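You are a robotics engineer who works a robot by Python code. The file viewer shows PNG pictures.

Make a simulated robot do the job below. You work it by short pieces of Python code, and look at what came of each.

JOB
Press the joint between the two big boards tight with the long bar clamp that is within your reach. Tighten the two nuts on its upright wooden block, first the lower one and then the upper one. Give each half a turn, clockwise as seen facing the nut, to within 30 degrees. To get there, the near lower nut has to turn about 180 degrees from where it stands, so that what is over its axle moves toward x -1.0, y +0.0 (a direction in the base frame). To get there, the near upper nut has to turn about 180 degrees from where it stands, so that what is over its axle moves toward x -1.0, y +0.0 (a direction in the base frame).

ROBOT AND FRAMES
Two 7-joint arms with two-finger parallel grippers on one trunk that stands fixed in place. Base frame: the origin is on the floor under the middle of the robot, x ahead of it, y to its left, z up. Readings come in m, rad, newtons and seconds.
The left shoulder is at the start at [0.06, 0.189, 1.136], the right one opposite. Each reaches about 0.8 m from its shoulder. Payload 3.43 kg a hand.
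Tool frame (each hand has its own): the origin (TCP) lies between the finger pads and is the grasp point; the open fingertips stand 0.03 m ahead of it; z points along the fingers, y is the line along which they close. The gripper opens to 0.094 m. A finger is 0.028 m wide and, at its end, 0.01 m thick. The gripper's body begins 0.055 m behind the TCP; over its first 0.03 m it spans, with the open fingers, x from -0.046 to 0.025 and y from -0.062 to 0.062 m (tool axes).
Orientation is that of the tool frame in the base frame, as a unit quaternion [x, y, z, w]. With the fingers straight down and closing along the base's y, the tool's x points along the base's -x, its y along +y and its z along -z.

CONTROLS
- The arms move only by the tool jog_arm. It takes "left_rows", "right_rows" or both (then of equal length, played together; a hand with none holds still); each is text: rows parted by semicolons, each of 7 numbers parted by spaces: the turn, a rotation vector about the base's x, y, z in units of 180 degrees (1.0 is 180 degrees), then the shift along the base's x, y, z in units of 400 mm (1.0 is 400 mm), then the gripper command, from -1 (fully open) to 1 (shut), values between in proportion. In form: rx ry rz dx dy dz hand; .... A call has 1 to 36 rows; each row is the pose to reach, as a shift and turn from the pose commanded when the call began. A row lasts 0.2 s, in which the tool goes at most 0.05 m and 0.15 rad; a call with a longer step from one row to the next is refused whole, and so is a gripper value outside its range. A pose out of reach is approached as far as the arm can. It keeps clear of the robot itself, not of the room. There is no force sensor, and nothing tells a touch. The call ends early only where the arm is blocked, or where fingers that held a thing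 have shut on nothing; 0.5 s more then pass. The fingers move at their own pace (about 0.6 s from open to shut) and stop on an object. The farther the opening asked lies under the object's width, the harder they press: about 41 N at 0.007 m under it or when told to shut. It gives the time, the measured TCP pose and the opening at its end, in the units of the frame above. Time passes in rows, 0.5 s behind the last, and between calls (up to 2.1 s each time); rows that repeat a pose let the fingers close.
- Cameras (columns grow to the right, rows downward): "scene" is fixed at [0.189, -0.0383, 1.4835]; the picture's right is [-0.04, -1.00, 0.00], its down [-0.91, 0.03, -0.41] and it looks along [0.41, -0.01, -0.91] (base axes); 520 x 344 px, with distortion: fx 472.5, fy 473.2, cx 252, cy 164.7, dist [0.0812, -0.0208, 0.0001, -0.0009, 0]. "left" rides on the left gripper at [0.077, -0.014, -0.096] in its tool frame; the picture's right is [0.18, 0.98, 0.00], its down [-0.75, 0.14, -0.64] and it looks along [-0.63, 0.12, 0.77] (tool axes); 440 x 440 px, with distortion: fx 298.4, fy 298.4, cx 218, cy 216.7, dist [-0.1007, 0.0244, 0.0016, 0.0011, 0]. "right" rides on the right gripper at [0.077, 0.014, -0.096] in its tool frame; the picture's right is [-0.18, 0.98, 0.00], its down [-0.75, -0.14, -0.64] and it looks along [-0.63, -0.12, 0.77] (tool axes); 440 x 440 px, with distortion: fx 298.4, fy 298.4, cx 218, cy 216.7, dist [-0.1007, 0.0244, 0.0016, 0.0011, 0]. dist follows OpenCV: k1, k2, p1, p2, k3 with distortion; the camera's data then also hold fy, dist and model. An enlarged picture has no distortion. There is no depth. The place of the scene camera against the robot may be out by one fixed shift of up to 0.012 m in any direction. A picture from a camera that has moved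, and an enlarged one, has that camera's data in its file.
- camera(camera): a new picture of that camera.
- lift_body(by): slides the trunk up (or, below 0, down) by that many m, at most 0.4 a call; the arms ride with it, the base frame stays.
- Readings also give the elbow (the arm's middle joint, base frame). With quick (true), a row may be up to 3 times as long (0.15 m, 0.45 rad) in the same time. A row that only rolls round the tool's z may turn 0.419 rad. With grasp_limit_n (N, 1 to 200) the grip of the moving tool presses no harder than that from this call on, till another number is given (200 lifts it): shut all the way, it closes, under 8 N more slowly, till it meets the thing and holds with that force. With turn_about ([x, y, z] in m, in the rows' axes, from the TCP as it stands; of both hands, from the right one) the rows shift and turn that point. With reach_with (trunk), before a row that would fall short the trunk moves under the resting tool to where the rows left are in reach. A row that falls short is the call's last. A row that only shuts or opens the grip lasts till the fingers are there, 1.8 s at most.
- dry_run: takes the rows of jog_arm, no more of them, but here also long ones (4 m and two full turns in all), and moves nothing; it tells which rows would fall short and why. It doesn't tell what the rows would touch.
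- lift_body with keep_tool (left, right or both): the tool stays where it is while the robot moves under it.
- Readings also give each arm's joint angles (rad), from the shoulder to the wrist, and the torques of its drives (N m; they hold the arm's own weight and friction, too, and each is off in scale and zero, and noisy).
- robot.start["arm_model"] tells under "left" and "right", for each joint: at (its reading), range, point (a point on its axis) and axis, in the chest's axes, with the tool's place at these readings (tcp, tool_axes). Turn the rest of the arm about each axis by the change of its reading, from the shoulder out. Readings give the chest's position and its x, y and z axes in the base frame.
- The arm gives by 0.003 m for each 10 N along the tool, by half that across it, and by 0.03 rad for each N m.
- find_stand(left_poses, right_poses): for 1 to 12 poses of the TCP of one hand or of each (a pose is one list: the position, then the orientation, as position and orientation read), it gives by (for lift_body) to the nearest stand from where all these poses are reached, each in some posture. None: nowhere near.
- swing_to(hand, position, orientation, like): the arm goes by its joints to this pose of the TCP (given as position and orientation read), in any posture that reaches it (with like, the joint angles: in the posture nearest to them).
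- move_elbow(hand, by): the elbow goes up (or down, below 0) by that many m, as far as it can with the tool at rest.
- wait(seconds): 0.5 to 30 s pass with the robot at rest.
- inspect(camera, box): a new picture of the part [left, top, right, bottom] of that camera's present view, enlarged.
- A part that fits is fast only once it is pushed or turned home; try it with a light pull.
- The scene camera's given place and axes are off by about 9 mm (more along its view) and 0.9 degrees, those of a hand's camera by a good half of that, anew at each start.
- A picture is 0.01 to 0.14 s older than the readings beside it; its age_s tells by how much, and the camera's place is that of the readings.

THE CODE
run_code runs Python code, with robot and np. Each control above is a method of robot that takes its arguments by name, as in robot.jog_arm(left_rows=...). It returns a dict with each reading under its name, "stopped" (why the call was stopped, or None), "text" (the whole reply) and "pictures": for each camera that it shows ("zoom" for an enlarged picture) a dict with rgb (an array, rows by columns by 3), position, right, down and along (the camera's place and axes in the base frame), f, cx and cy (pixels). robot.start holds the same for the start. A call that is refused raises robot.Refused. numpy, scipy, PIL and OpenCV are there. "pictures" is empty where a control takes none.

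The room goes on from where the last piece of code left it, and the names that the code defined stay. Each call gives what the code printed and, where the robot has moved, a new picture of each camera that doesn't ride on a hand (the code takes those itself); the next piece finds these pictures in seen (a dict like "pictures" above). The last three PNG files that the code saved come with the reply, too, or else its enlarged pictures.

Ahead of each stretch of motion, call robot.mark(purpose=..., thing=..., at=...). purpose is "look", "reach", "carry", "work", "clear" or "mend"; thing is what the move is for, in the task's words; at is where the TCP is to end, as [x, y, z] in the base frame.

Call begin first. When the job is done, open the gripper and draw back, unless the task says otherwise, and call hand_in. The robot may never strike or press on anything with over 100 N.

Request:
begin()

```text
The code runs in /workdir/runs/start0.
time: 0.0
left_position: [0.4724, 0.066, 1.0216]
left_orientation: [0.0, 1.0, 0.0, -0.001]
left_width: 0.094
left_joint angles: [-0.29, 0.459, 0.246, 1.573, 0.0, 0.864, 0.29]
left_joint torques: [-1.08, -13.16, -9.58, -4.98, -0.18, 0.32, -0.13]
left_elbow: [0.2519, 0.1304, 1.3769]
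right_position: [0.3978, -0.2555, 0.9653]
right_orientation: [-0.001, 1.0, -0.001, -0.001]
right_width: 0.0941
right_joint angles: [0.194, 0.297, 0.407, 1.906, 0.0, 0.532, -0.192]
right_joint torques: [-0.14, -7.03, -9.68, -2.41, -0.1, -0.12, 0.04]
right_elbow: [0.2329, -0.2226, 1.3879]
trunk travel left (down, up): [-0.708, 0.282]
chest position: [0.002, -0.0013, 1.1362]
chest axes: [[1.0, -0.0002, -0.0017], [0.0002, 1.0, 0.0005], [0.0017, -0.0005, 1.0]]
at 0 s; pictures: scene
```

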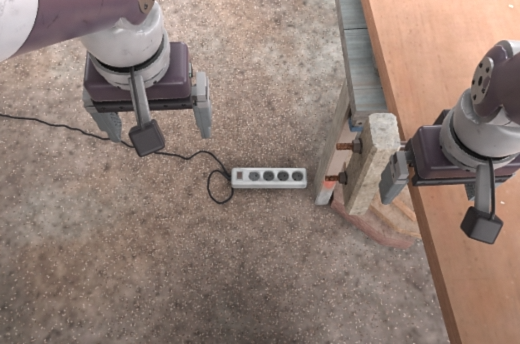

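```python
from PIL import Image
import json
print(robot.start.keys())
print(json.dumps(robot.start['arm_model'],default=str)[:4000])
def save(p,name,scale=1):
    im=Image.fromarray(np.asarray(p['rgb']).astype('uint8'))
    if scale!=1: im=im.resize((im.width*scale,im.height*scale),Image.LANCZOS)
    im.save(name)
r=robot.inspect(camera='scene',box=[300,100,420,220]); z0=r['pictures']['zoom']; save(z0,'z0.png')
print({k:v for k,v in z0.items() if k!='rgb'}, z0['rgb'].shape)
r=robot.camera(camera='left'); l0=r['pictures']['left']; save(l0,'l0.png',2)
r=robot.camera(camera='right'); r0=r['pictures']['right']; save(r0,'r0.png',2)
print({k:v for k,v in l0.items() if k!='rgb'})
print({k:v for k,v in r0.items() if k!='rgb'})
```

```text
dict_keys(['stopped', 'text', 'time', 'left_position', 'left_orientation', 'left_width', 'left_joint angles', 'left_joint torques', 'left_elbow', 'right_position', 'right_orientation', 'right_width', 'right_joint angles', 'right_joint torques', 'right_elbow', 'trunk travel left (down, up)', 'chest position', 'chest axes', 'pictures', 'arm_model'])
{"left": {"at": [-0.29025, 0.45972, 0.24592, 1.57167, -0.00035, 0.86376, 0.29025], "range": [[-2.25147, 2.25147], [-0.31416, 2.70526], [-0.45379, 1.65806], [0.03491, 2.56563], [-2.86234, 2.86234], [-2.00713, 0.95993], [-3.00197, 3.00197]], "point": [[0.0583, 0.1894, -0.0996], [0.0581, 0.1894, 0.0004], [0.1253, 0.1694, 0.1428], [0.2491, 0.1324, 0.2414], [0.3338, 0.1071, 0.2117], [0.4681, 0.067, 0.0926], [0.4682, 0.067, 0.0226]], "axis": [[-0.0017, 0.0005, 1.0], [0.2862, 0.9582, 0.0], [0.2862, 0.9582, 0.0], [0.2862, 0.9582, 0.0], [-0.7299, 0.218, 0.6479], [0.2864, 0.9581, 0.0002], [-0.0023, 0.0005, 1.0]], "slides": [false, false, false, false, false, false, false], "tcp": [0.4685, 0.0669, -0.1124], "tool_axes":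 [[-1.0, 0.0002, -0.0023], [0.0002, 1.0, -0.0005], [0.0023, -0.0005, -1.0]]}, "right": {"at": [0.19321, 0.29653, 0.40666, 1.90538, -0.0007, 0.53233, -0.19234], "range": [[-2.25147, 2.25147], [-0.31416, 2.70526], [-0.45379, 1.65806], [0.03491, 2.56563], [-2.86234, 2.86234], [-2.00713, 0.95993], [-3.00197, 3.00197]], "point": [[0.0583, -0.1883, -0.0994], [0.0581, -0.1882, 0.0006], [0.1034, -0.197, 0.1525], [0.2299, -0.2218, 0.2514], [0.3025, -0.236, 0.1946], [0.3945, -0.254, 0.0364], [0.3946, -0.2541, -0.0336]], "axis": [[0.0017, -0.0005, -1.0], [0.192, 0.9814, -0.0002], [0.192, 0.9814, -0.0002], [0.192, 0.9814, -0.0002], [0.5002, -0.098, -0.8604], [0.1914, 0.9815, -0.0006], [0.0023, -0.001, -1.0]], "slides": [false, false, false, false, false, false, false], "tcp": [0.3949, -0.2542, -0.1686], "tool_axes": [[-1.0, 0.0003, -0.0023], [0.0003, 1.0, -0.001], [0.0023, -0.001, -1.0]]}}
{'position': array([ 0.189 , -0.0383,  1.4835]), 'right': array([-0.0363, -0.9993,  0.    ]), 'down': array([-0.9119,  0.0331, -0.409 ]), 'along': array([ 0.4087, -0.0148, -0.9125]), 'f': 1369.0, 'cx': -50.8, 'cy': 186.8, 'age_s': 0.056} (347, 520, 3)
{'position': array([0.3957, 0.0514, 1.1161]), 'right': array([-1.839e-01,  9.830e-01,  9.000e-04]), 'down': array([0.7534, 0.1403, 0.6425]), 'along': array([ 0.6314,  0.1189, -0.7663]), 'f': 298.4, 'cx': 218.0, 'cy': 216.7, 'fy': 298.4, 'dist': array([-0.1007,  0.0244,  0.0016,  0.0011,  0.    ]), 'model': 'radial', 'age_s': 0.047}
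{'position': array([ 0.3219, -0.2413,  1.0618]), 'right': array([ 1.837e-01,  9.830e-01, -9.000e-04]), 'down': array([ 0.7544, -0.1404,  0.6412]), 'along': array([ 0.6301, -0.1185, -0.7674]), 'f': 298.4, 'cx': 218.0, 'cy': 216.7, 'fy': 298.4, 'dist': array([-0.1007,  0.0244,  0.0016,  0.0011,  0.    ]), 'model': 'radial', 'age_s': 0.035}
at 0 s; pictures: z0.png, l0.png, r0.png
```

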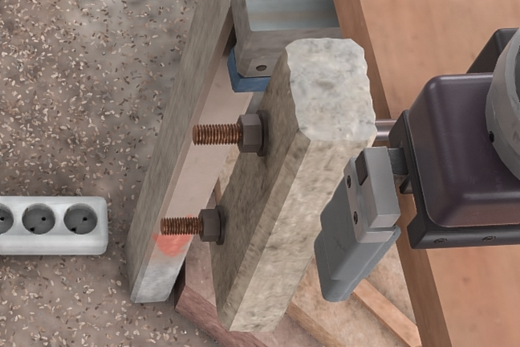

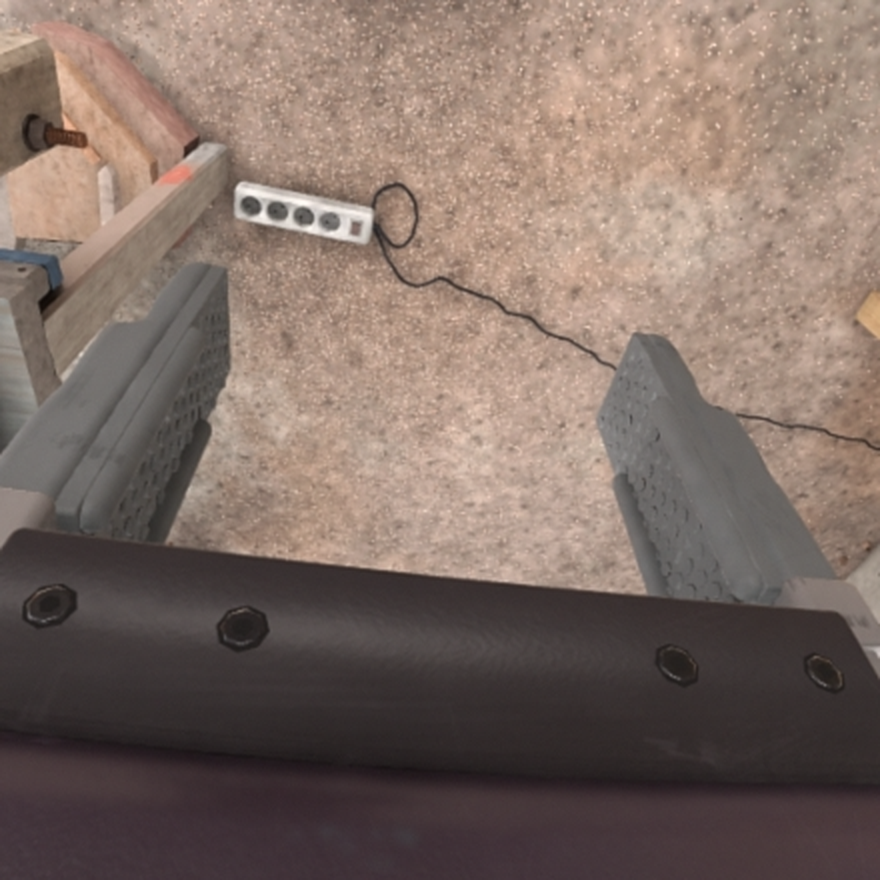

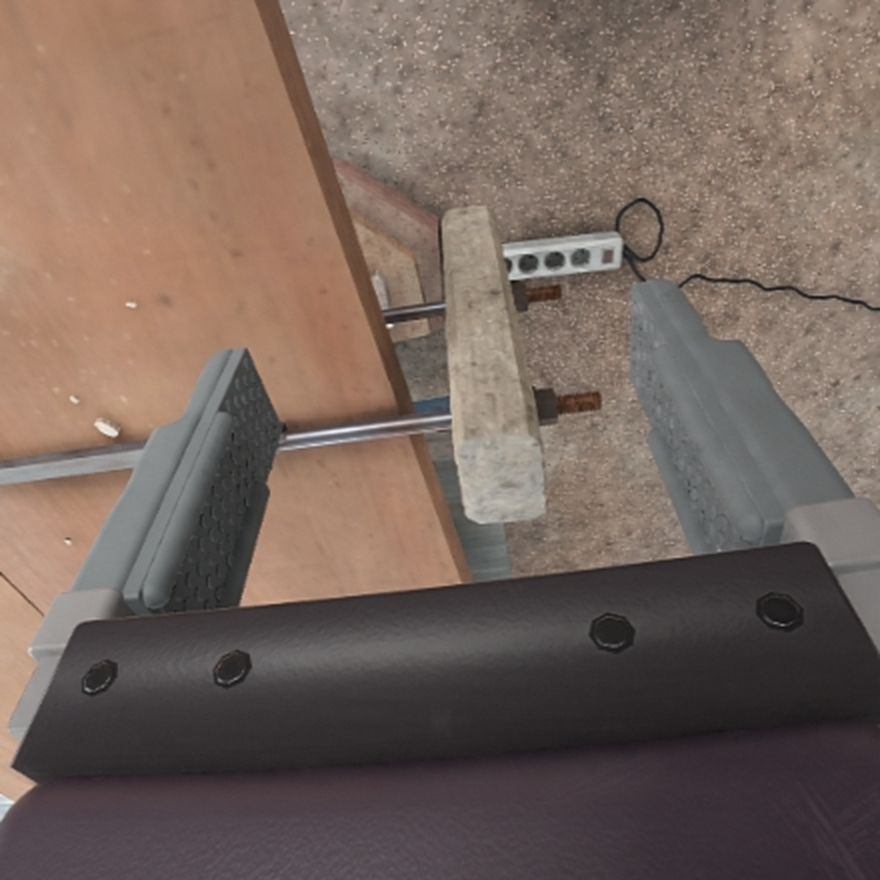

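```python
def zoom(cam,box,name,scale=2):
    r=robot.inspect(camera=cam,box=box); p=r['pictures']['zoom']; save(p,name,scale); 
    print(name,{k:(np.round(v,4).tolist() if hasattr(v,'shape') else v) for k,v in p.items() if k!='rgb'}, p['rgb'].shape)
    return p
zs=zoom('scene',[310,130,390,195],'zs.png')
zl=zoom('left',[0,30,74,104],'zl.png')
zr=zoom('right',[225,130,315,220],'zr.png')
```

```text
zs.png {'position': [0.189, -0.0383, 1.4835], 'right': [-0.0363, -0.9993, 0.0], 'down': [-0.9119, 0.0331, -0.409], 'along': [0.4087, -0.0148, -0.9125], 'f': 2526.4, 'cx': -261.9, 'cy': 185.0, 'age_s': 0.056} (347, 520, 3)
zl.png {'position': [0.3957, 0.0514, 1.1161], 'right': [-0.1839, 0.983, 0.0009], 'down': [0.7534, 0.1403, 0.6425], 'along': [0.6314, 0.1189, -0.7663], 'f': 1478.5, 'cx': 1183.1, 'cy': 1018.3, 'age_s': 0.047} (440, 440, 3)
zr.png {'position': [0.3219, -0.2413, 1.0618], 'right': [0.1837, 0.983, -0.0009], 'down': [0.7544, -0.1404, 0.6412], 'along': [0.6301, -0.1185, -0.7674], 'f': 1429.8, 'cx': -33.8, 'cy': 423.9, 'age_s': 0.035} (440, 440, 3)
at 0 s; pictures: zs.png, zl.png, zr.png
```

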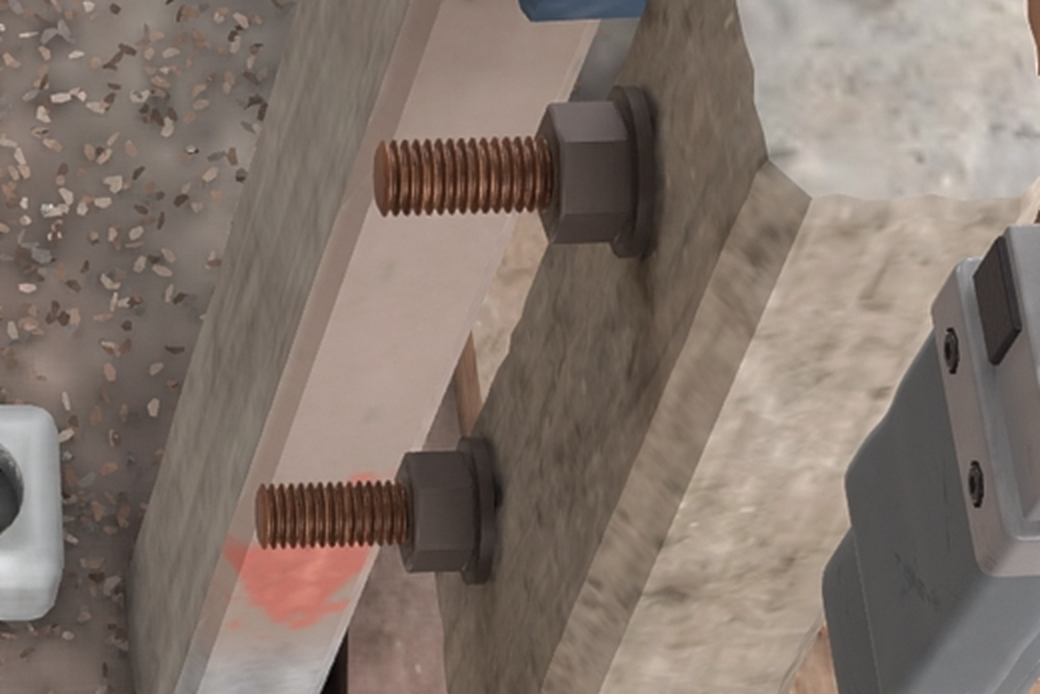

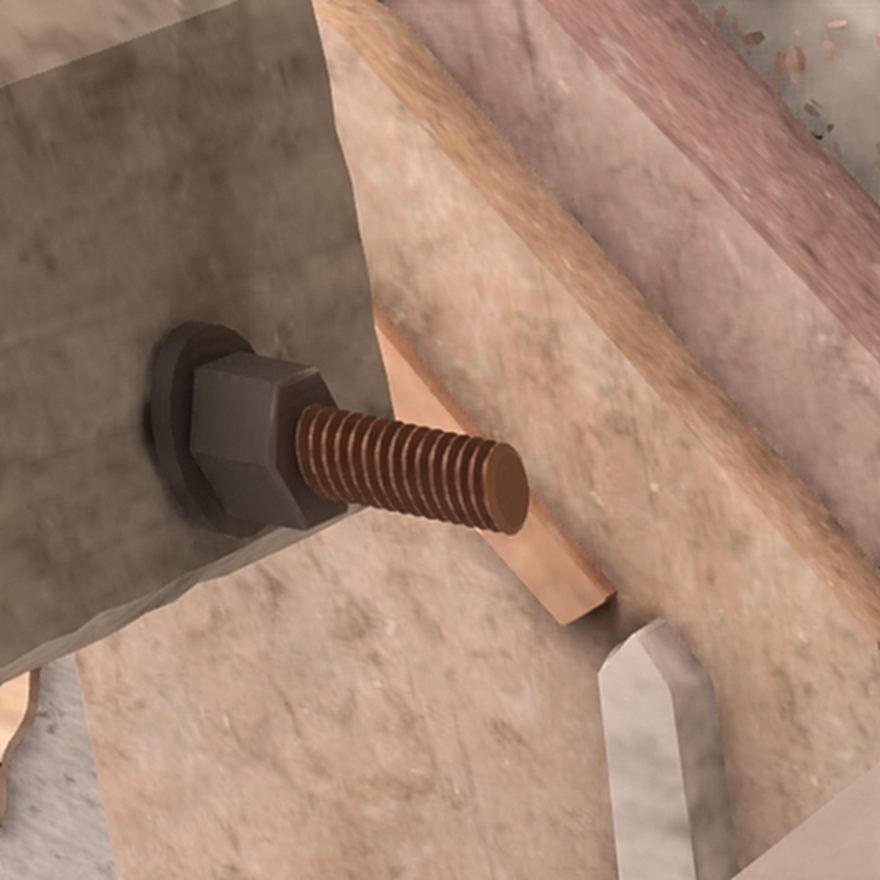

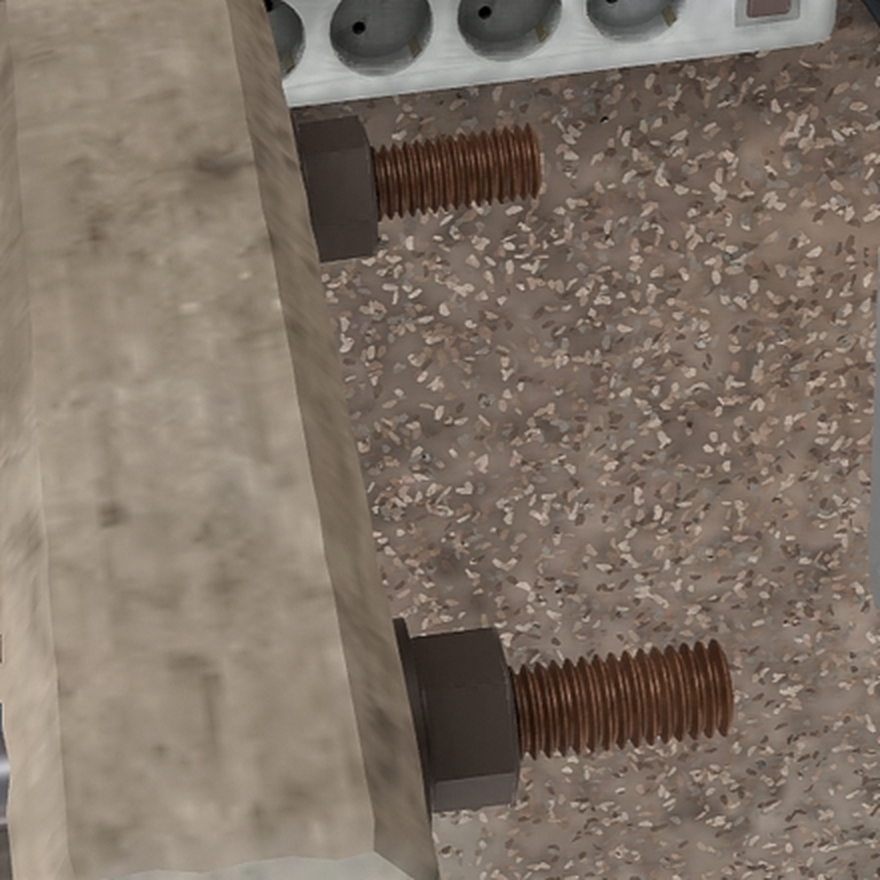

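```python
from scipy.spatial.transform import Rotation as Rot
def ray(p,u,v,s=2):
    u=(u+0.5)/s-0.5; v=(v+0.5)/s-0.5
    if 'dist' in p and p.get('dist') is not None:
        import cv2
        K=np.array([[p['f'],0,p['cx']],[0,p.get('fy',p['f']),p['cy']],[0,0,1]])
        x,y=cv2.undistortPoints(np.array([[[u,v]]],float),K,np.array(p['dist'],float))[0,0]
    else:
        x=(u-p['cx'])/p['f']; y=(v-p['cy'])/p['f']
    d=np.array(p['along'])+x*np.array(p['right'])+y*np.array(p['down'])
    return np.array(p['position']),d/np.linalg.norm(d)
def tri(rays):
    A=np.zeros((3,3));b=np.zeros(3)
    for o,d in rays:
        M=np.eye(3)-np.outer(d,d);A+=M;b+=M@o
    X=np.linalg.solve(A,b)
    return X,[round(float(np.linalg.norm((np.eye(3)-np.outer(d,d))@(X-o))),4) for o,d in rays]
def proj(p,X,s=2):
    d=np.array(X)-np.array(p['position']); z=d@np.array(p['along'])
    x=d@np.array(p['right'])/z;y=d@np.array(p['down'])/z
    if p.get('dist') is not None:
        k1,k2,p1,p2,k3=p['dist'];r2=x*x+y*y;k=1+k1*r2+k2*r2*r2+k3*r2**3
        x,y=x*k+2*p1*x*y+p2*(r2+2*x*x),y*k+p1*(r2+2*y*y)+2*p2*x*y
    return np.array([(p['f']*x+p['cx']+.5)*s-.5,(p.get('fy',p['f'])*y+p['cy']+.5)*s-.5])
np.set_printoptions(precision=4,suppress=True)
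print('lower tip',tri([ray(zs,262,516),ray(zl,511,490),ray(zr,540,161)]))
print('lower tip LR',tri([ray(zl,511,490),ray(zr,540,161)]))
print('lower tip SR',tri([ray(zs,262,516),ray(zr,540,161)]))
print('lower face',tri([ray(zs,406,513),ray(zl,316,449),ray(zr,374,185)]))
print('lower face LR',tri([ray(zl,316,449),ray(zr,374,185)]))
print('upper tip',tri([ray(zs,381,179),ray(zr,731,688)]))
print('upper face',tri([ray(zs,548,174),ray(zr,512,714)]))
```

```text
lower tip (array([ 0.5367, -0.1883,  0.6526]), [0.0087, 0.0069, 0.0025])
lower tip LR (array([ 0.541 , -0.187 ,  0.6534]), [0.0027, 0.0027])
lower tip SR (array([ 0.5231, -0.1881,  0.6738]), [0.0039, 0.0039])
lower face (array([ 0.5363, -0.2141,  0.6524]), [0.0086, 0.0068, 0.0025])
lower face LR (array([ 0.5404, -0.2127,  0.6534]), [0.0028, 0.0028])
upper tip (array([ 0.5222, -0.1877,  0.8055]), [0.0033, 0.0033])
upper face (array([ 0.5206, -0.2121,  0.8073]), [0.0027, 0.0027])
at 0 s; pictures: none, as the robot has not moved
```

```python
AM=robot.start['arm_model']
def fk(side,q,chest=None,allpts=False):
    m=AM[side]; 
    if chest is None: chest=np.array(robot.start['chest position'])
    CA=np.array(robot.start['chest axes']).T
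    R=np.eye(3);t=np.zeros(3);pts=[]
    for i in range(7):
        a=np.array(m['axis'][i]);a/=np.linalg.norm(a);p=np.array(m['point'][i])
        pts.append(R@p+t)
        Ri=Rot.from_rotvec(a*(q[i]-m['at'][i])).as_matrix()
        t=t+R@(p-Ri@p);R=R@Ri
    P=R@np.array(m['tcp'])+t; Rt=R@np.array(m['tool_axes']).T
    pts.append(P)
    if allpts: return np.array([chest+CA@p for p in pts])
    return chest+CA@P,CA@Rt
print(fk('left',robot.start['left_joint angles']))
def toolR(phi):
    # tool z=-y ; phi = angle (deg) of tool x from +z toward -x (the tightening direction)
    z=np.array([0,-1.,0]); x=Rot.from_rotvec(z*np.radians(phi)).apply([0,0,1.]); return np.column_stack([x,np.cross(z,x),z])
def quat(R): return Rot.from_matrix(R).as_quat().tolist()
poses=[]
for zc in (0.653,0.787):
    for phi in (-90,0,90):
        poses.append([0.538,-0.193,zc]+quat(toolR(phi)))
    poses.append([0.538,-0.10,zc]+quat(toolR(-90)))
print(robot.find_stand(left_poses=poses)['text'])
print(robot.find_stand(left_poses=poses,right_poses=[list(robot.start['right_position'])+list(robot.start['right_orientation'])])['text'])
a=zoom('scene',[290,0,520,260],'a.png')
b=zoom('left',[0,0,200,240],'b.png')
c=zoom('right',[120,60,340,300],'c.png')
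```

```text
(array([0.4699, 0.0657, 1.023 ]), array([[-1.    ,  0.0002, -0.0004],
       [ 0.0002,  1.    ,  0.    ],
       [ 0.0004,  0.    , -1.    ]]))
by: -0.4
by: None
a.png {'position': [0.189, -0.0383, 1.4835], 'right': [-0.0363, -0.9993, 0.0], 'down': [-0.9119, 0.0331, -0.409], 'along': [0.4087, -0.0148, -0.9125], 'f': 635.6, 'cx': 159.0, 'cy': 219.1, 'age_s': 0.056} (347, 520, 3)
b.png {'position': [0.3957, 0.0514, 1.1161], 'right': [-0.1839, 0.983, 0.0009], 'down': [0.7534, 0.1403, 0.6425], 'along': [0.6314, 0.1189, -0.7663], 'f': 497.0, 'cx': 409.4, 'cy': 399.4, 'age_s': 0.047} (440, 440, 3)
c.png {'position': [0.3219, -0.2413, 1.0618], 'right': [0.1837, 0.983, -0.0009], 'down': [0.7544, -0.1404, 0.6412], 'along': [0.6301, -0.1185, -0.7674], 'f': 526.9, 'cx': 197.7, 'cy': 289.7, 'age_s': 0.035} (440, 440, 3)
at 0 s; pictures: scene, a.png, b.png, c.png
```

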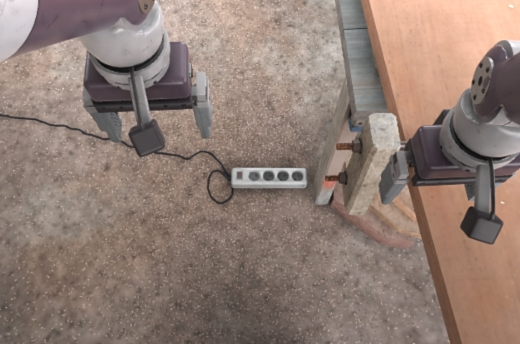

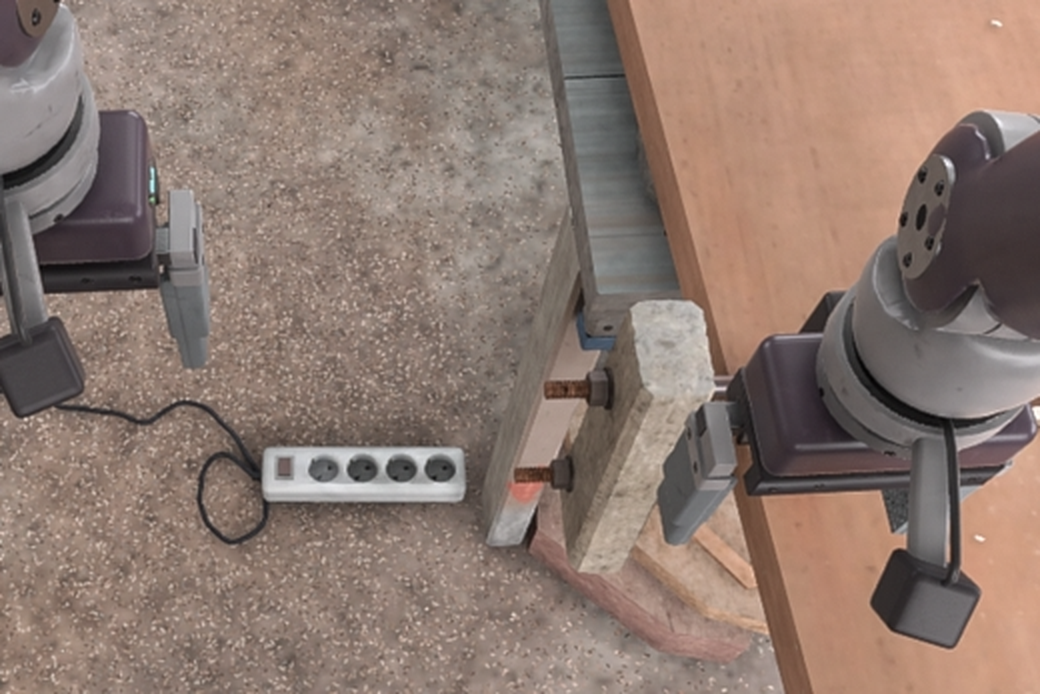

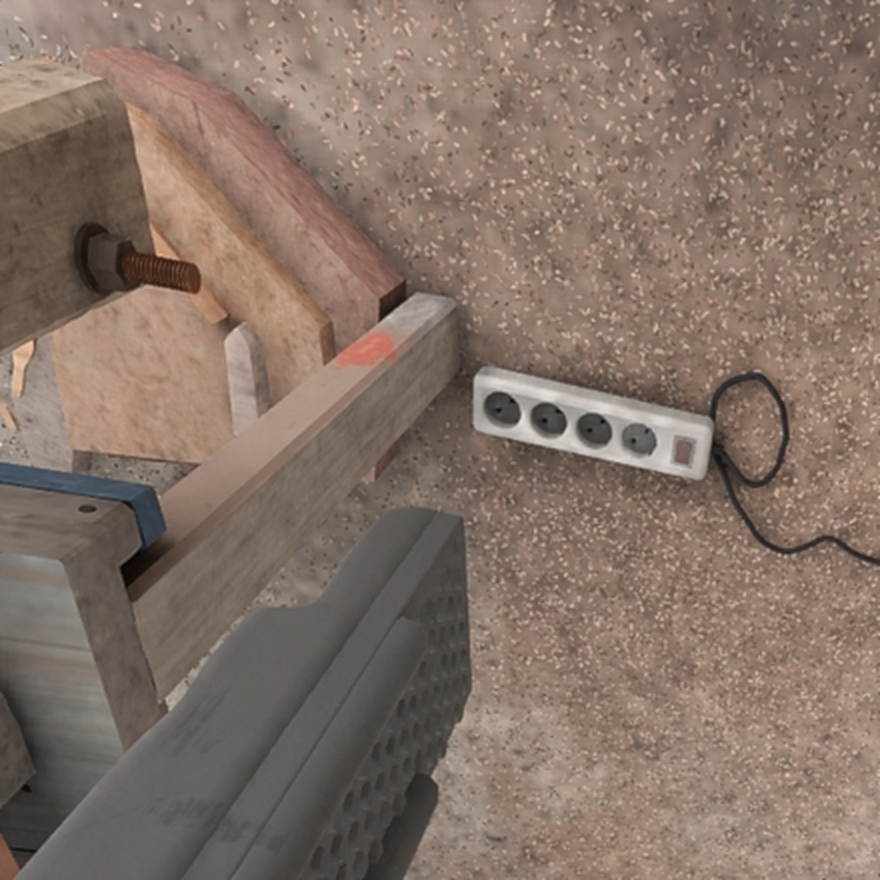

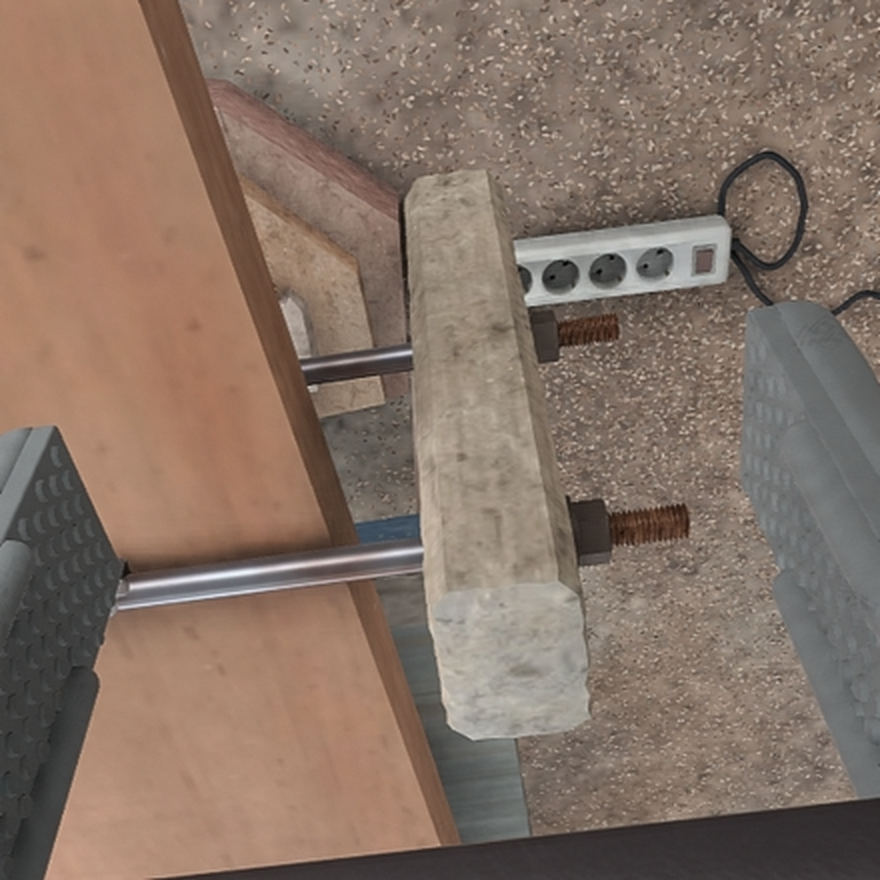

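```python
from scipy.optimize import least_squares
print('horse screw',tri([ray(a,608,327),ray(b,88,509)]))
print('horse top corner',tri([ray(a,597,294),ray(b,62,560)]))
print('leg foot',tri([ray(a,489,543),ray(b,455,301)]))
print('strip switch',tri([ray(a,285,467),ray(b,684,451),ray(c,703,260)]))
print('block top ctr',tri([ray(a,672,350),ray(c,512,660)]))
def ik(side,P,R,q0,dz):
    chest=np.array(robot.start['chest position'])+[0,0,dz]
    lo,hi=np.array(AM[side]['range']).T
    def f(q):
        p,r=fk(side,q,chest)
        return np.r_[(p-P)*10,Rot.from_matrix(r@R.T).as_rotvec(),0.003*(q-q0)]
    s=least_squares(f,np.clip(q0,lo+.031,hi-.031),bounds=(lo+.03,hi-.03))
    return s.x,np.linalg.norm(s.fun[:3])/10,np.linalg.norm(s.fun[3:6])
for dz in (-0.15,-0.2,-0.25,-0.3,-0.35,-0.4):
    print('dz',dz)
    for P in ([0.538,-0.193,0.653],[0.538,-0.12,0.653],[0.538,-0.193,0.787]):
        for q0 in ([-0.3,1.0,0.4,1.0,1.5,-1.3,0],[-0.3,1.0,0.4,1.0,-1.5,-1.3,0]):
            q,e1,e2=ik('left',np.array(P),toolR(0),np.array(q0),dz)
            if e1<0.02 and e2<0.1: print('  ',P,q,round(e1,4),round(e2,3))
    q,e1,e2=ik('right',np.array(robot.start['right_position']),Rot.from_quat(robot.start['right_orientation']).as_matrix(),np.array(robot.start['right_joint angles']),dz)
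    print('   right',q,round(e1,4),round(e2,3))
```

```text
horse screw (array([ 0.669 , -0.2795,  0.6237]), [0.0076, 0.0076])
horse top corner (array([ 0.663 , -0.2575,  0.6848]), [0.0075, 0.0075])
leg foot (array([ 0.7315, -0.2789, -0.0513]), [0.0088, 0.0088])
strip switch (array([ 0.8118, -0.0177,  0.0321]), [0.009, 0.012, 0.0037])
block top ctr (array([ 0.513 , -0.2458,  0.8661]), [0.0016, 0.0016])
dz -0.15
   [0.538, -0.193, 0.653] [-0.3605  2.1497 -0.2152  0.3424 -1.3226 -1.2395 -2.3124] 0.0031 0.06
   [0.538, -0.12, 0.653] [-0.2122  2.0505  0.0215  0.2248 -1.4286 -1.4123 -2.3082] 0.0 0.0
   [0.538, -0.193, 0.787] [-0.3529  1.2645  0.7289  0.2903 -1.3343 -1.3061 -2.3155] 0.0 0.0
   right [ 0.1914  0.2955 -0.2141  2.0926 -0.0028  0.9299 -0.192 ] 0.0012 0.039
dz -0.2
   [0.538, -0.193, 0.653] [-0.3529  1.7947  0.3104  0.1225 -1.3495 -1.2933 -2.2586] 0.0 0.0
   [0.538, -0.12, 0.653] [-0.2122  1.5843  0.5839  0.1729 -1.4218 -1.4188 -2.3526] 0.0 0.0
   [0.538, -0.193, 0.787] [-0.3529  1.0588  0.8041  0.4109 -1.337  -1.3038 -2.3055] 0.0 0.0
   right [ 0.1915  0.161  -0.2146  2.0942 -0.0027  0.9299 -0.1926] 0.0052 0.173
dz -0.25
   [0.538, -0.193, 0.653] [-0.3529  1.4394  0.6325  0.1988 -1.3378 -1.303  -2.3023] 0.0 0.0
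   [0.538, -0.12, 0.653] [-0.2122  1.2966  0.7667  0.3126 -1.4166 -1.424  -2.3873] 0.0 0.0
   [0.538, -0.193, 0.787] [-0.3529  0.8943  0.8319  0.5117 -1.3467 -1.2956 -2.2692] 0.0 0.0
   right [ 0.1917  0.0462 -0.2147  2.0731 -0.0025  0.9299 -0.1931] 0.0091 0.309
dz -0.3
   [0.538, -0.193, 0.653] [-0.3529  1.1932  0.7596  0.331  -1.3343 -1.3061 -2.3156] 0.0 0.0
   [0.538, -0.12, 0.653] [-0.2122  1.0757  0.8552  0.4433 -1.4168 -1.4238 -2.3856] 0.0 0.0
   [0.538, -0.193, 0.787] [-0.3529  0.7626  0.8267  0.5924 -1.3625 -1.2835 -2.212 ] 0.0 0.0
   right [ 0.1918 -0.0464 -0.2147  2.0311 -0.0023  0.9299 -0.1936] 0.0127 0.443
dz -0.35
   [0.538, -0.193, 0.653] [-0.3529  1.0023  0.8172  0.4453 -1.3394 -1.3017 -2.2964] 0.0 0.0
   [0.538, -0.12, 0.653] [-0.2122  0.8954  0.8933  0.5578 -1.4209 -1.4196 -2.3579] 0.0 0.0
   [0.538, -0.193, 0.787] [-0.3529  0.6606  0.7954  0.6521 -1.3844 -1.2691 -2.1366] 0.0 0.0
   right [ 0.1918 -0.1165 -0.2147  1.9702 -0.0022  0.9299 -0.194 ] 0.0158 0.574
dz -0.4
   [0.538, -0.193, 0.653] [-0.3529  0.8488  0.8334  0.5397 -1.3511 -1.2921 -2.253 ] 0.0 0.0
   [0.538, -0.12, 0.653] [-0.2122  0.7472  0.8955  0.6556 -1.4284 -1.4126 -2.3098] 0.0 0.0
   [0.538, -0.193, 0.787] [-0.3529  0.5871  0.7432  0.6884 -1.4126 -1.2538 -2.0441] 0.0 0.0
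   right [ 0.1919 -0.165  -0.2146  1.8921 -0.0021  0.9299 -0.1944] 0.0186 0.701
at 0 s; pictures: none, as the robot has not moved
```

```python
robot.mark(purpose='reach',thing='lower nut',at=[0.538,-0.193,0.653])
r=robot.lift_body(by=-0.13,keep_tool='right'); print(r['text'])
st1=r
r=robot.camera(camera='left'); l1=r['pictures']['left']; save(l1,'l1.png',2)
r=robot.camera(camera='right'); r1=r['pictures']['right']; save(r1,'r1.png',2)
if st1['stopped'] is None and st1['right_position'][2]>0.955:
    r=robot.lift_body(by=-0.10); print(r['text']); st2=r
    r=robot.camera(camera='left'); l2=r['pictures']['left']; save(l2,'l2.png',2)
    r=robot.camera(camera='right'); r2=r['pictures']['right']; save(r2,'r2.png',2)
```

```text
time: 2.6
left_position: [0.4712, 0.0656, 0.8924]
left_orientation: [0.0, 1.0, 0.001, -0.001]
left_width: 0.094
left_joint angles: [-0.291, 0.445, 0.278, 1.55, 0.0, 0.871, 0.291]
left_joint torques: [-1.48, -12.42, -9.18, -5.2, -0.18, 0.23, -0.11]
left_elbow: [0.2503, 0.133, 1.2433]
right_position: [0.3991, -0.2554, 0.9663]
right_orientation: [-0.001, 1.0, -0.001, -0.001]
right_width: 0.0941
right_joint angles: [0.194, 0.103, 0.244, 1.847, 0.0, 0.948, -0.194]
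right_joint torques: [-0.29, -5.25, -9.46, -3.31, -0.11, -0.24, 0.1]
right_elbow: [0.1601, -0.2092, 1.3018]
trunk travel left (down, up): [-0.578, 0.412]
chest position: [0.0018, -0.0018, 1.0057]
chest axes: [[1.0, 0.0, -0.0015], [0.0, 1.0, 0.0005], [0.0015, -0.0005, 1.0]]
time: 4.5
left_position: [0.4714, 0.0661, 0.7935]
left_orientation: [0.0, 1.0, 0.0, -0.001]
left_width: 0.094
left_joint angles: [-0.29, 0.438, 0.288, 1.543, 0.0, 0.873, 0.29]
left_joint torques: [-1.33, -12.74, -9.62, -5.36, -0.08, 0.24, -0.12]
left_elbow: [0.2461, 0.13, 1.1464]
right_position: [0.3982, -0.255, 0.8662]
right_orientation: [-0.001, 1.0, -0.001, -0.001]
right_width: 0.0941
right_joint angles: [0.194, 0.106, 0.241, 1.848, 0.0, 0.946, -0.194]
right_joint torques: [-0.3, -5.82, -9.17, -3.52, -0.08, -0.22, 0.06]
right_elbow: [0.1625, -0.208, 1.2017]
trunk travel left (down, up): [-0.478, 0.512]
chest position: [0.0003, -0.001, 0.9056]
chest axes: [[1.0, 0.0, -0.0013], [0.0, 1.0, 0.0004], [0.0013, -0.0004, 1.0]]
at 5 s; pictures: scene, r1.png, l2.png, r2.png
```

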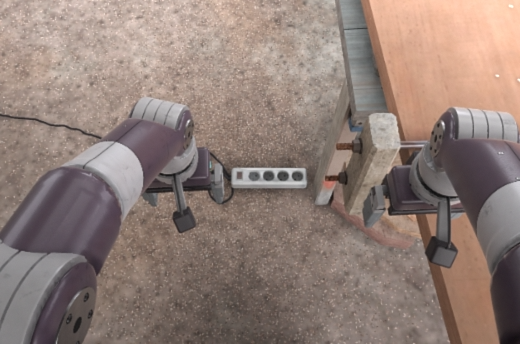

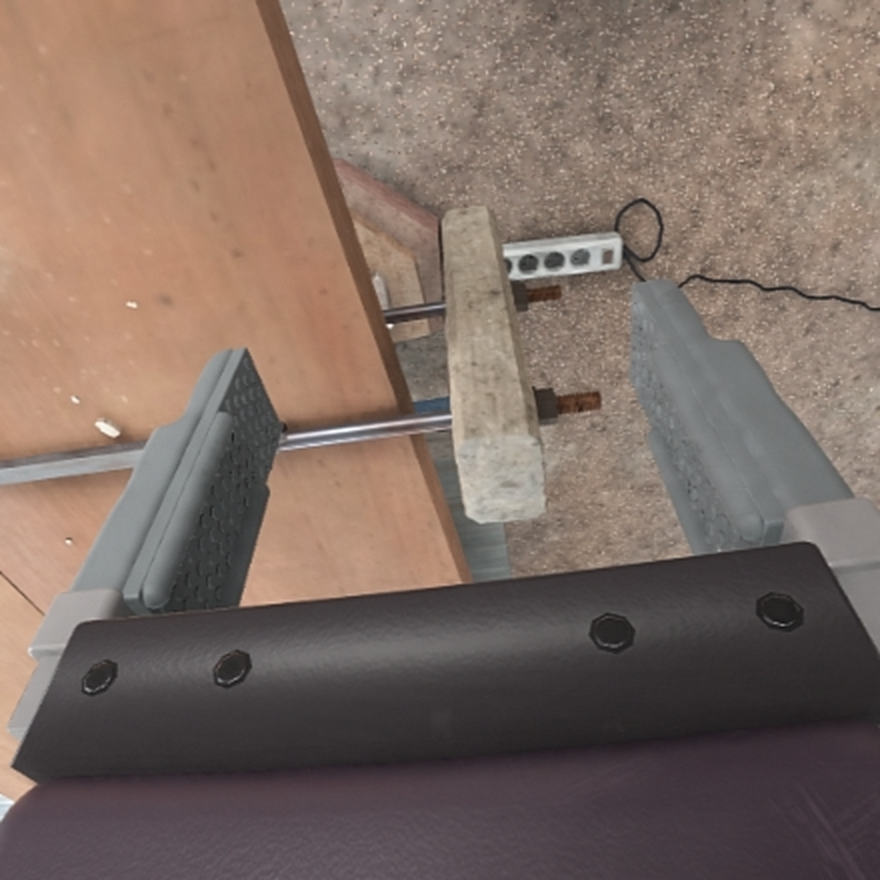

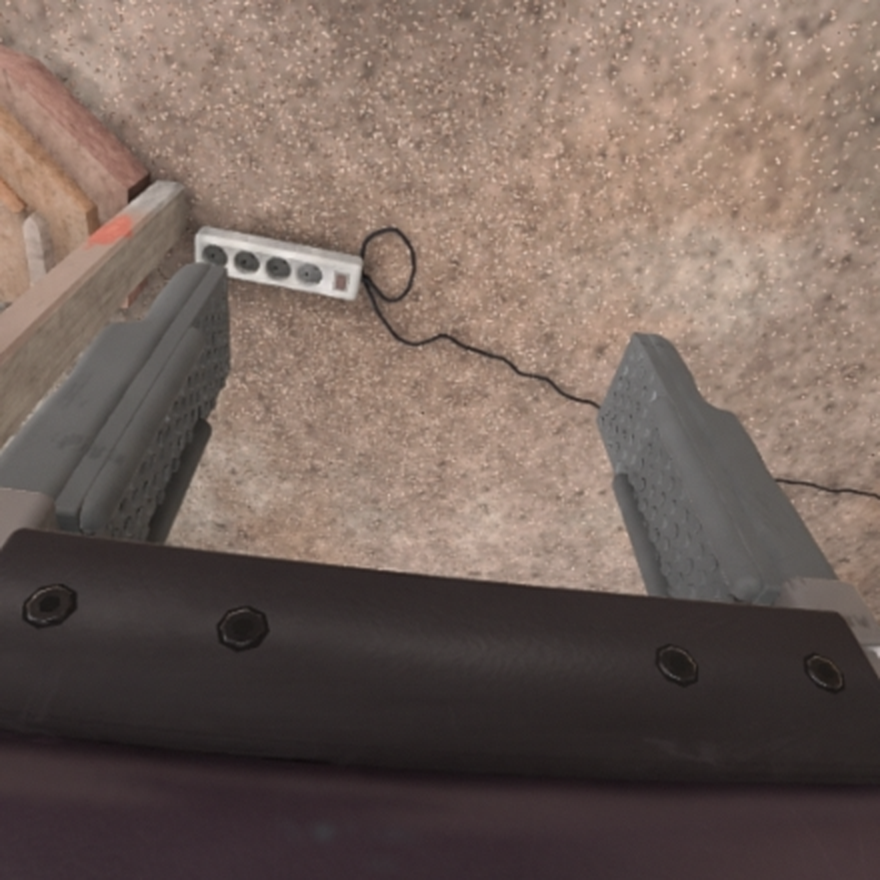

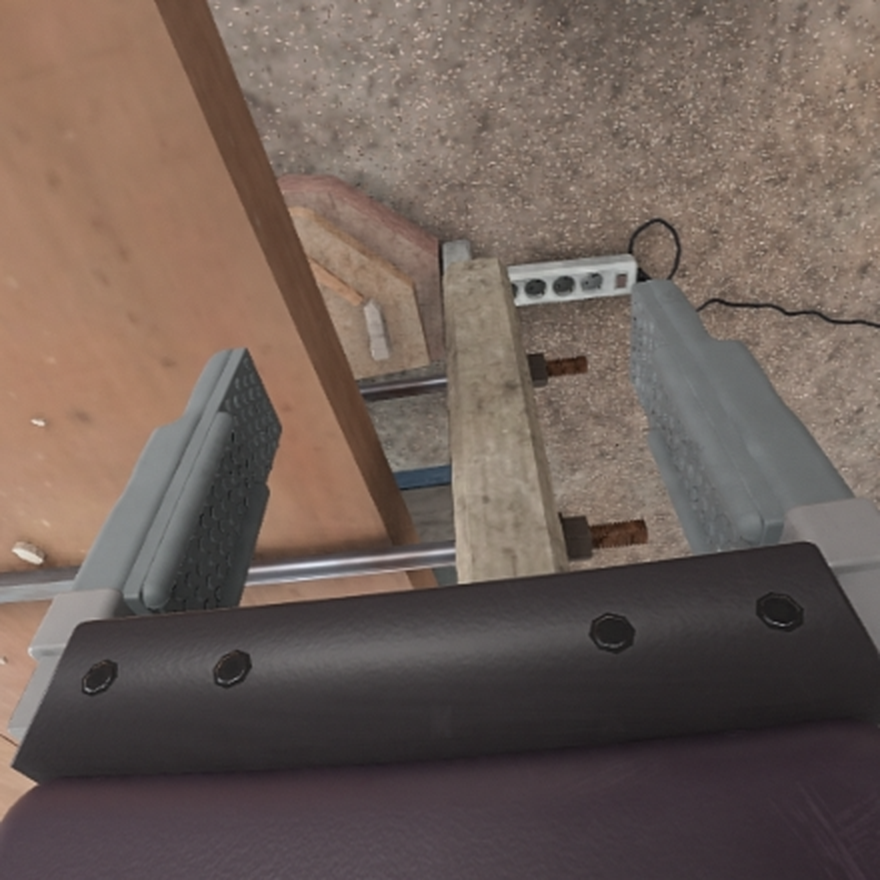

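```python
zr2l=zoom('right',[245,148,318,221],'zr2l.png')
zr2u=zoom('right',[262,230,335,303],'zr2u.png')
print('lower tip',tri([ray(r0,561,291),ray(r2,586,364)]))
print('upper tip',tri([ray(r0,600,400),ray(r2,647,531)]))
ch=np.array(st2['chest position'])
Ppre=np.array([0.535,-0.095,0.657])
qpre,e1,e2=ik('left',Ppre,toolR(120),np.array([-0.2,1.4,0.7,0.3,-1.42,-1.42,1.8]),-0.23);print(qpre,e1,e2)
q0=np.array(st2['left_joint angles'])
for s in np.linspace(0,1,9):
    p,R=fk('left',q0+(qpre-q0)*s,ch);print(s,p,R[:,2])
save(l1,'l1.png',2)
```

```text
zr2l.png {'position': [0.3204, -0.241, 0.9632], 'right': [0.1847, 0.9828, 0.0002], 'down': [0.7547, -0.142, 0.6405], 'along': [0.6295, -0.1182, -0.7679], 'f': 1759.1, 'cx': -159.2, 'cy': 413.4, 'age_s': 0.028} (440, 440, 3)
zr2u.png {'position': [0.3204, -0.241, 0.9632], 'right': [0.1847, 0.9828, 0.0002], 'down': [0.7547, -0.142, 0.6405], 'along': [0.6295, -0.1182, -0.7679], 'f': 1740.4, 'cx': -257.2, 'cy': -75.7, 'age_s': 0.028} (440, 440, 3)
lower tip (array([ 0.5403, -0.1862,  0.6472]), [0.0001, 0.0001])
upper tip (array([ 0.5409, -0.1853,  0.7852]), [0.0007, 0.0007])
[-0.1627  1.3318  0.7575  0.322  -1.449  -1.4623  1.7708] 1.0269795330641474e-07 1.6094864666196555e-06
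0.0 [0.4686 0.0659 0.7932] [-0.0004  0.     -1.    ]
0.125 [0.5568 0.0692 0.7661] [ 0.2927  0.0203 -0.956 ]
0.25 [0.6309 0.0585 0.75  ] [ 0.5414 -0.0387 -0.8399]
0.375 [0.6832 0.0336 0.7399] [ 0.7104 -0.1773 -0.6811]
0.5 [ 0.7078 -0.0018  0.7304] [ 0.774  -0.376  -0.5095]
0.625 [ 0.7022 -0.0406  0.7178] [ 0.7204 -0.5995 -0.3488]
0.75 [ 0.6675 -0.0741  0.7003] [ 0.5555 -0.8041 -0.2117]
0.875 [ 0.6085 -0.0942  0.6789] [ 0.3027 -0.948  -0.0988]
1.0 [ 0.5333 -0.0947  0.6564] [-0. -1.  0.]
at 5 s; pictures: zr2l.png, zr2u.png, l1.png
```

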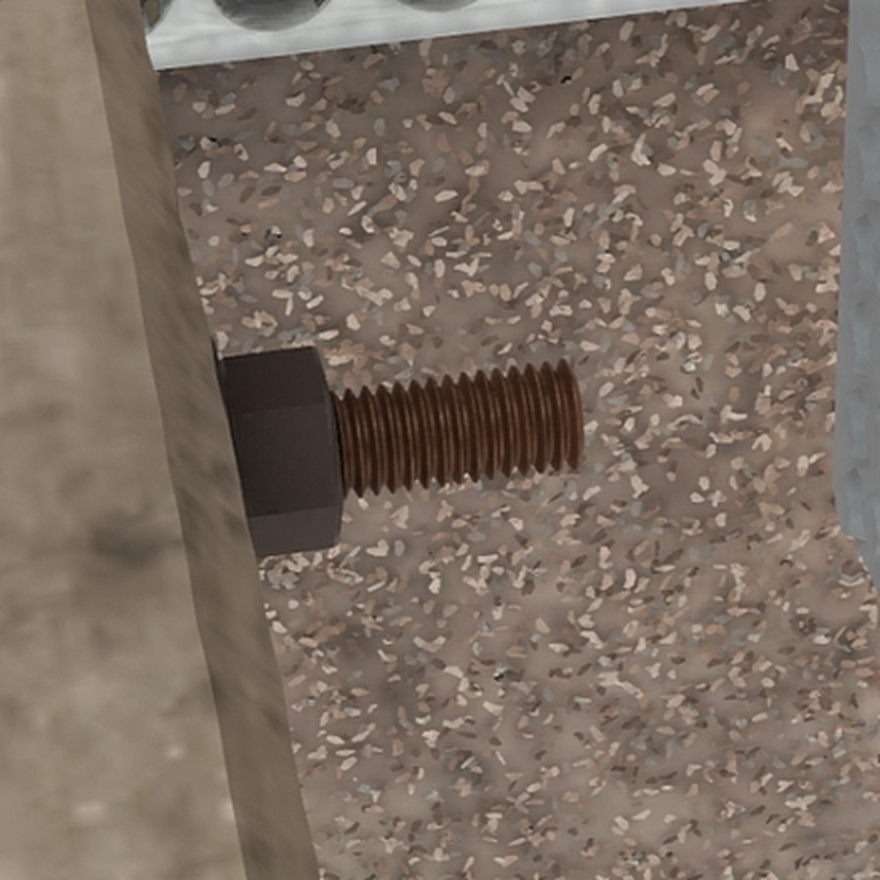

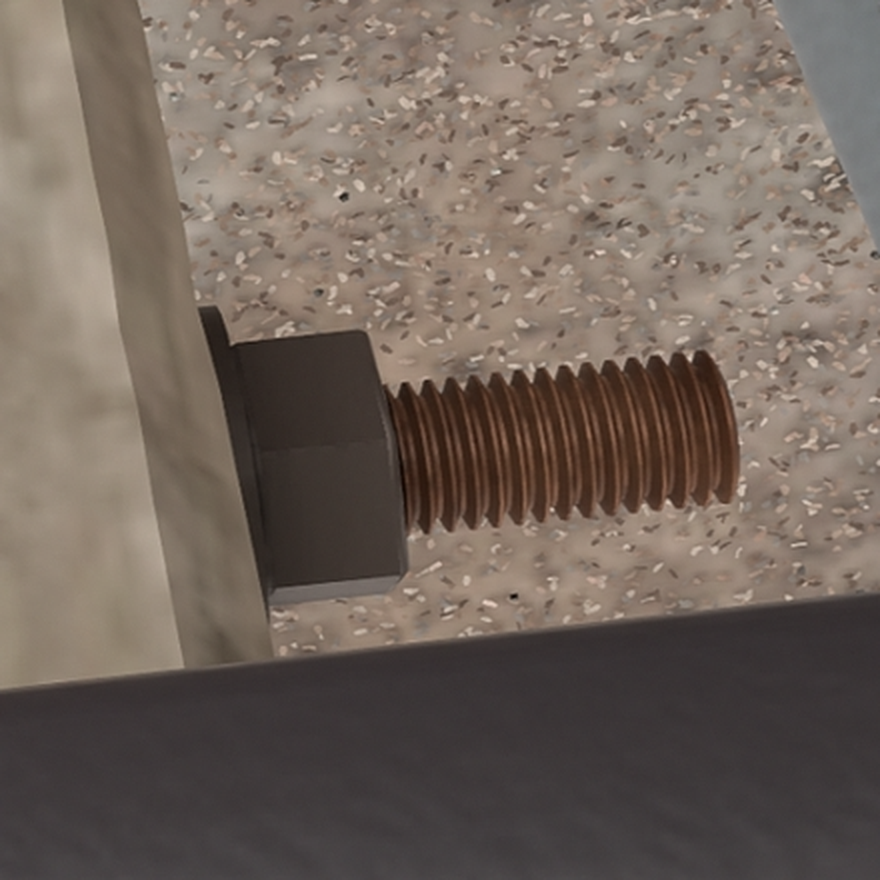

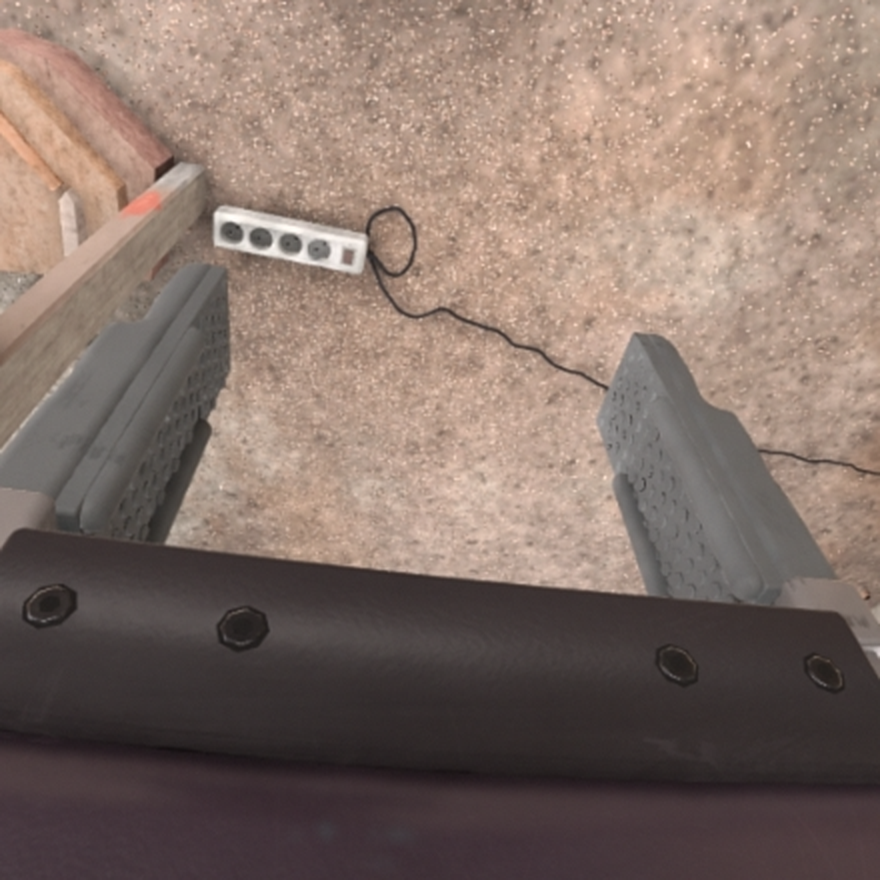

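```python
Ppre=np.array([0.538,-0.088,0.653])
qpre,e1,e2=ik('left',Ppre,toolR(120),qpre,-0.23)
try:
    r=robot.swing_to(hand='left',position=Ppre.tolist(),orientation=quat(toolR(120)),like=qpre.tolist()); print(r['text']); st3=r
    r=robot.camera(camera='left'); l3=r['pictures']['left']; save(l3,'l3.png',2)
    r=robot.camera(camera='right'); r3=r['pictures']['right']; save(r3,'r3.png',2)
except robot.Refused as e: print('refused',e)
```

```text
time: 7.9
left_position: [0.568, -0.2187, 0.7218]
left_orientation: [0.294, -0.567, 0.7, -0.32]
left_width: 0.0858
left_joint angles: [-0.682, 1.169, 0.531, 0.988, 0.019, -1.307, 1.611]
left_joint torques: [-3.48, -14.62, -7.63, -3.34, -0.44, 0.24, -0.03]
left_elbow: [0.2895, 0.0021, 0.9098]
right_position: [0.3995, -0.2563, 0.8653]
right_orientation: [-0.001, 1.0, -0.001, -0.001]
right_width: 0.0941
right_joint angles: [0.192, 0.103, 0.251, 1.838, 0.0, 0.949, -0.192]
right_joint torques: [0.31, -6.32, -9.5, -3.42, -0.09, -0.07, 0.09]
right_elbow: [0.1622, -0.209, 1.2015]
trunk travel left (down, up): [-0.479, 0.511]
chest position: [0.002, -0.0009, 0.9049]
chest axes: [[1.0, 0.0, -0.0019], [0.0, 1.0, 0.0005], [0.0019, -0.0005, 1.0]]
stopped (left hand): the arm was blocked; the commanded pose is now the measured one
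at 8 s; pictures: scene, l3.png, r3.png
```

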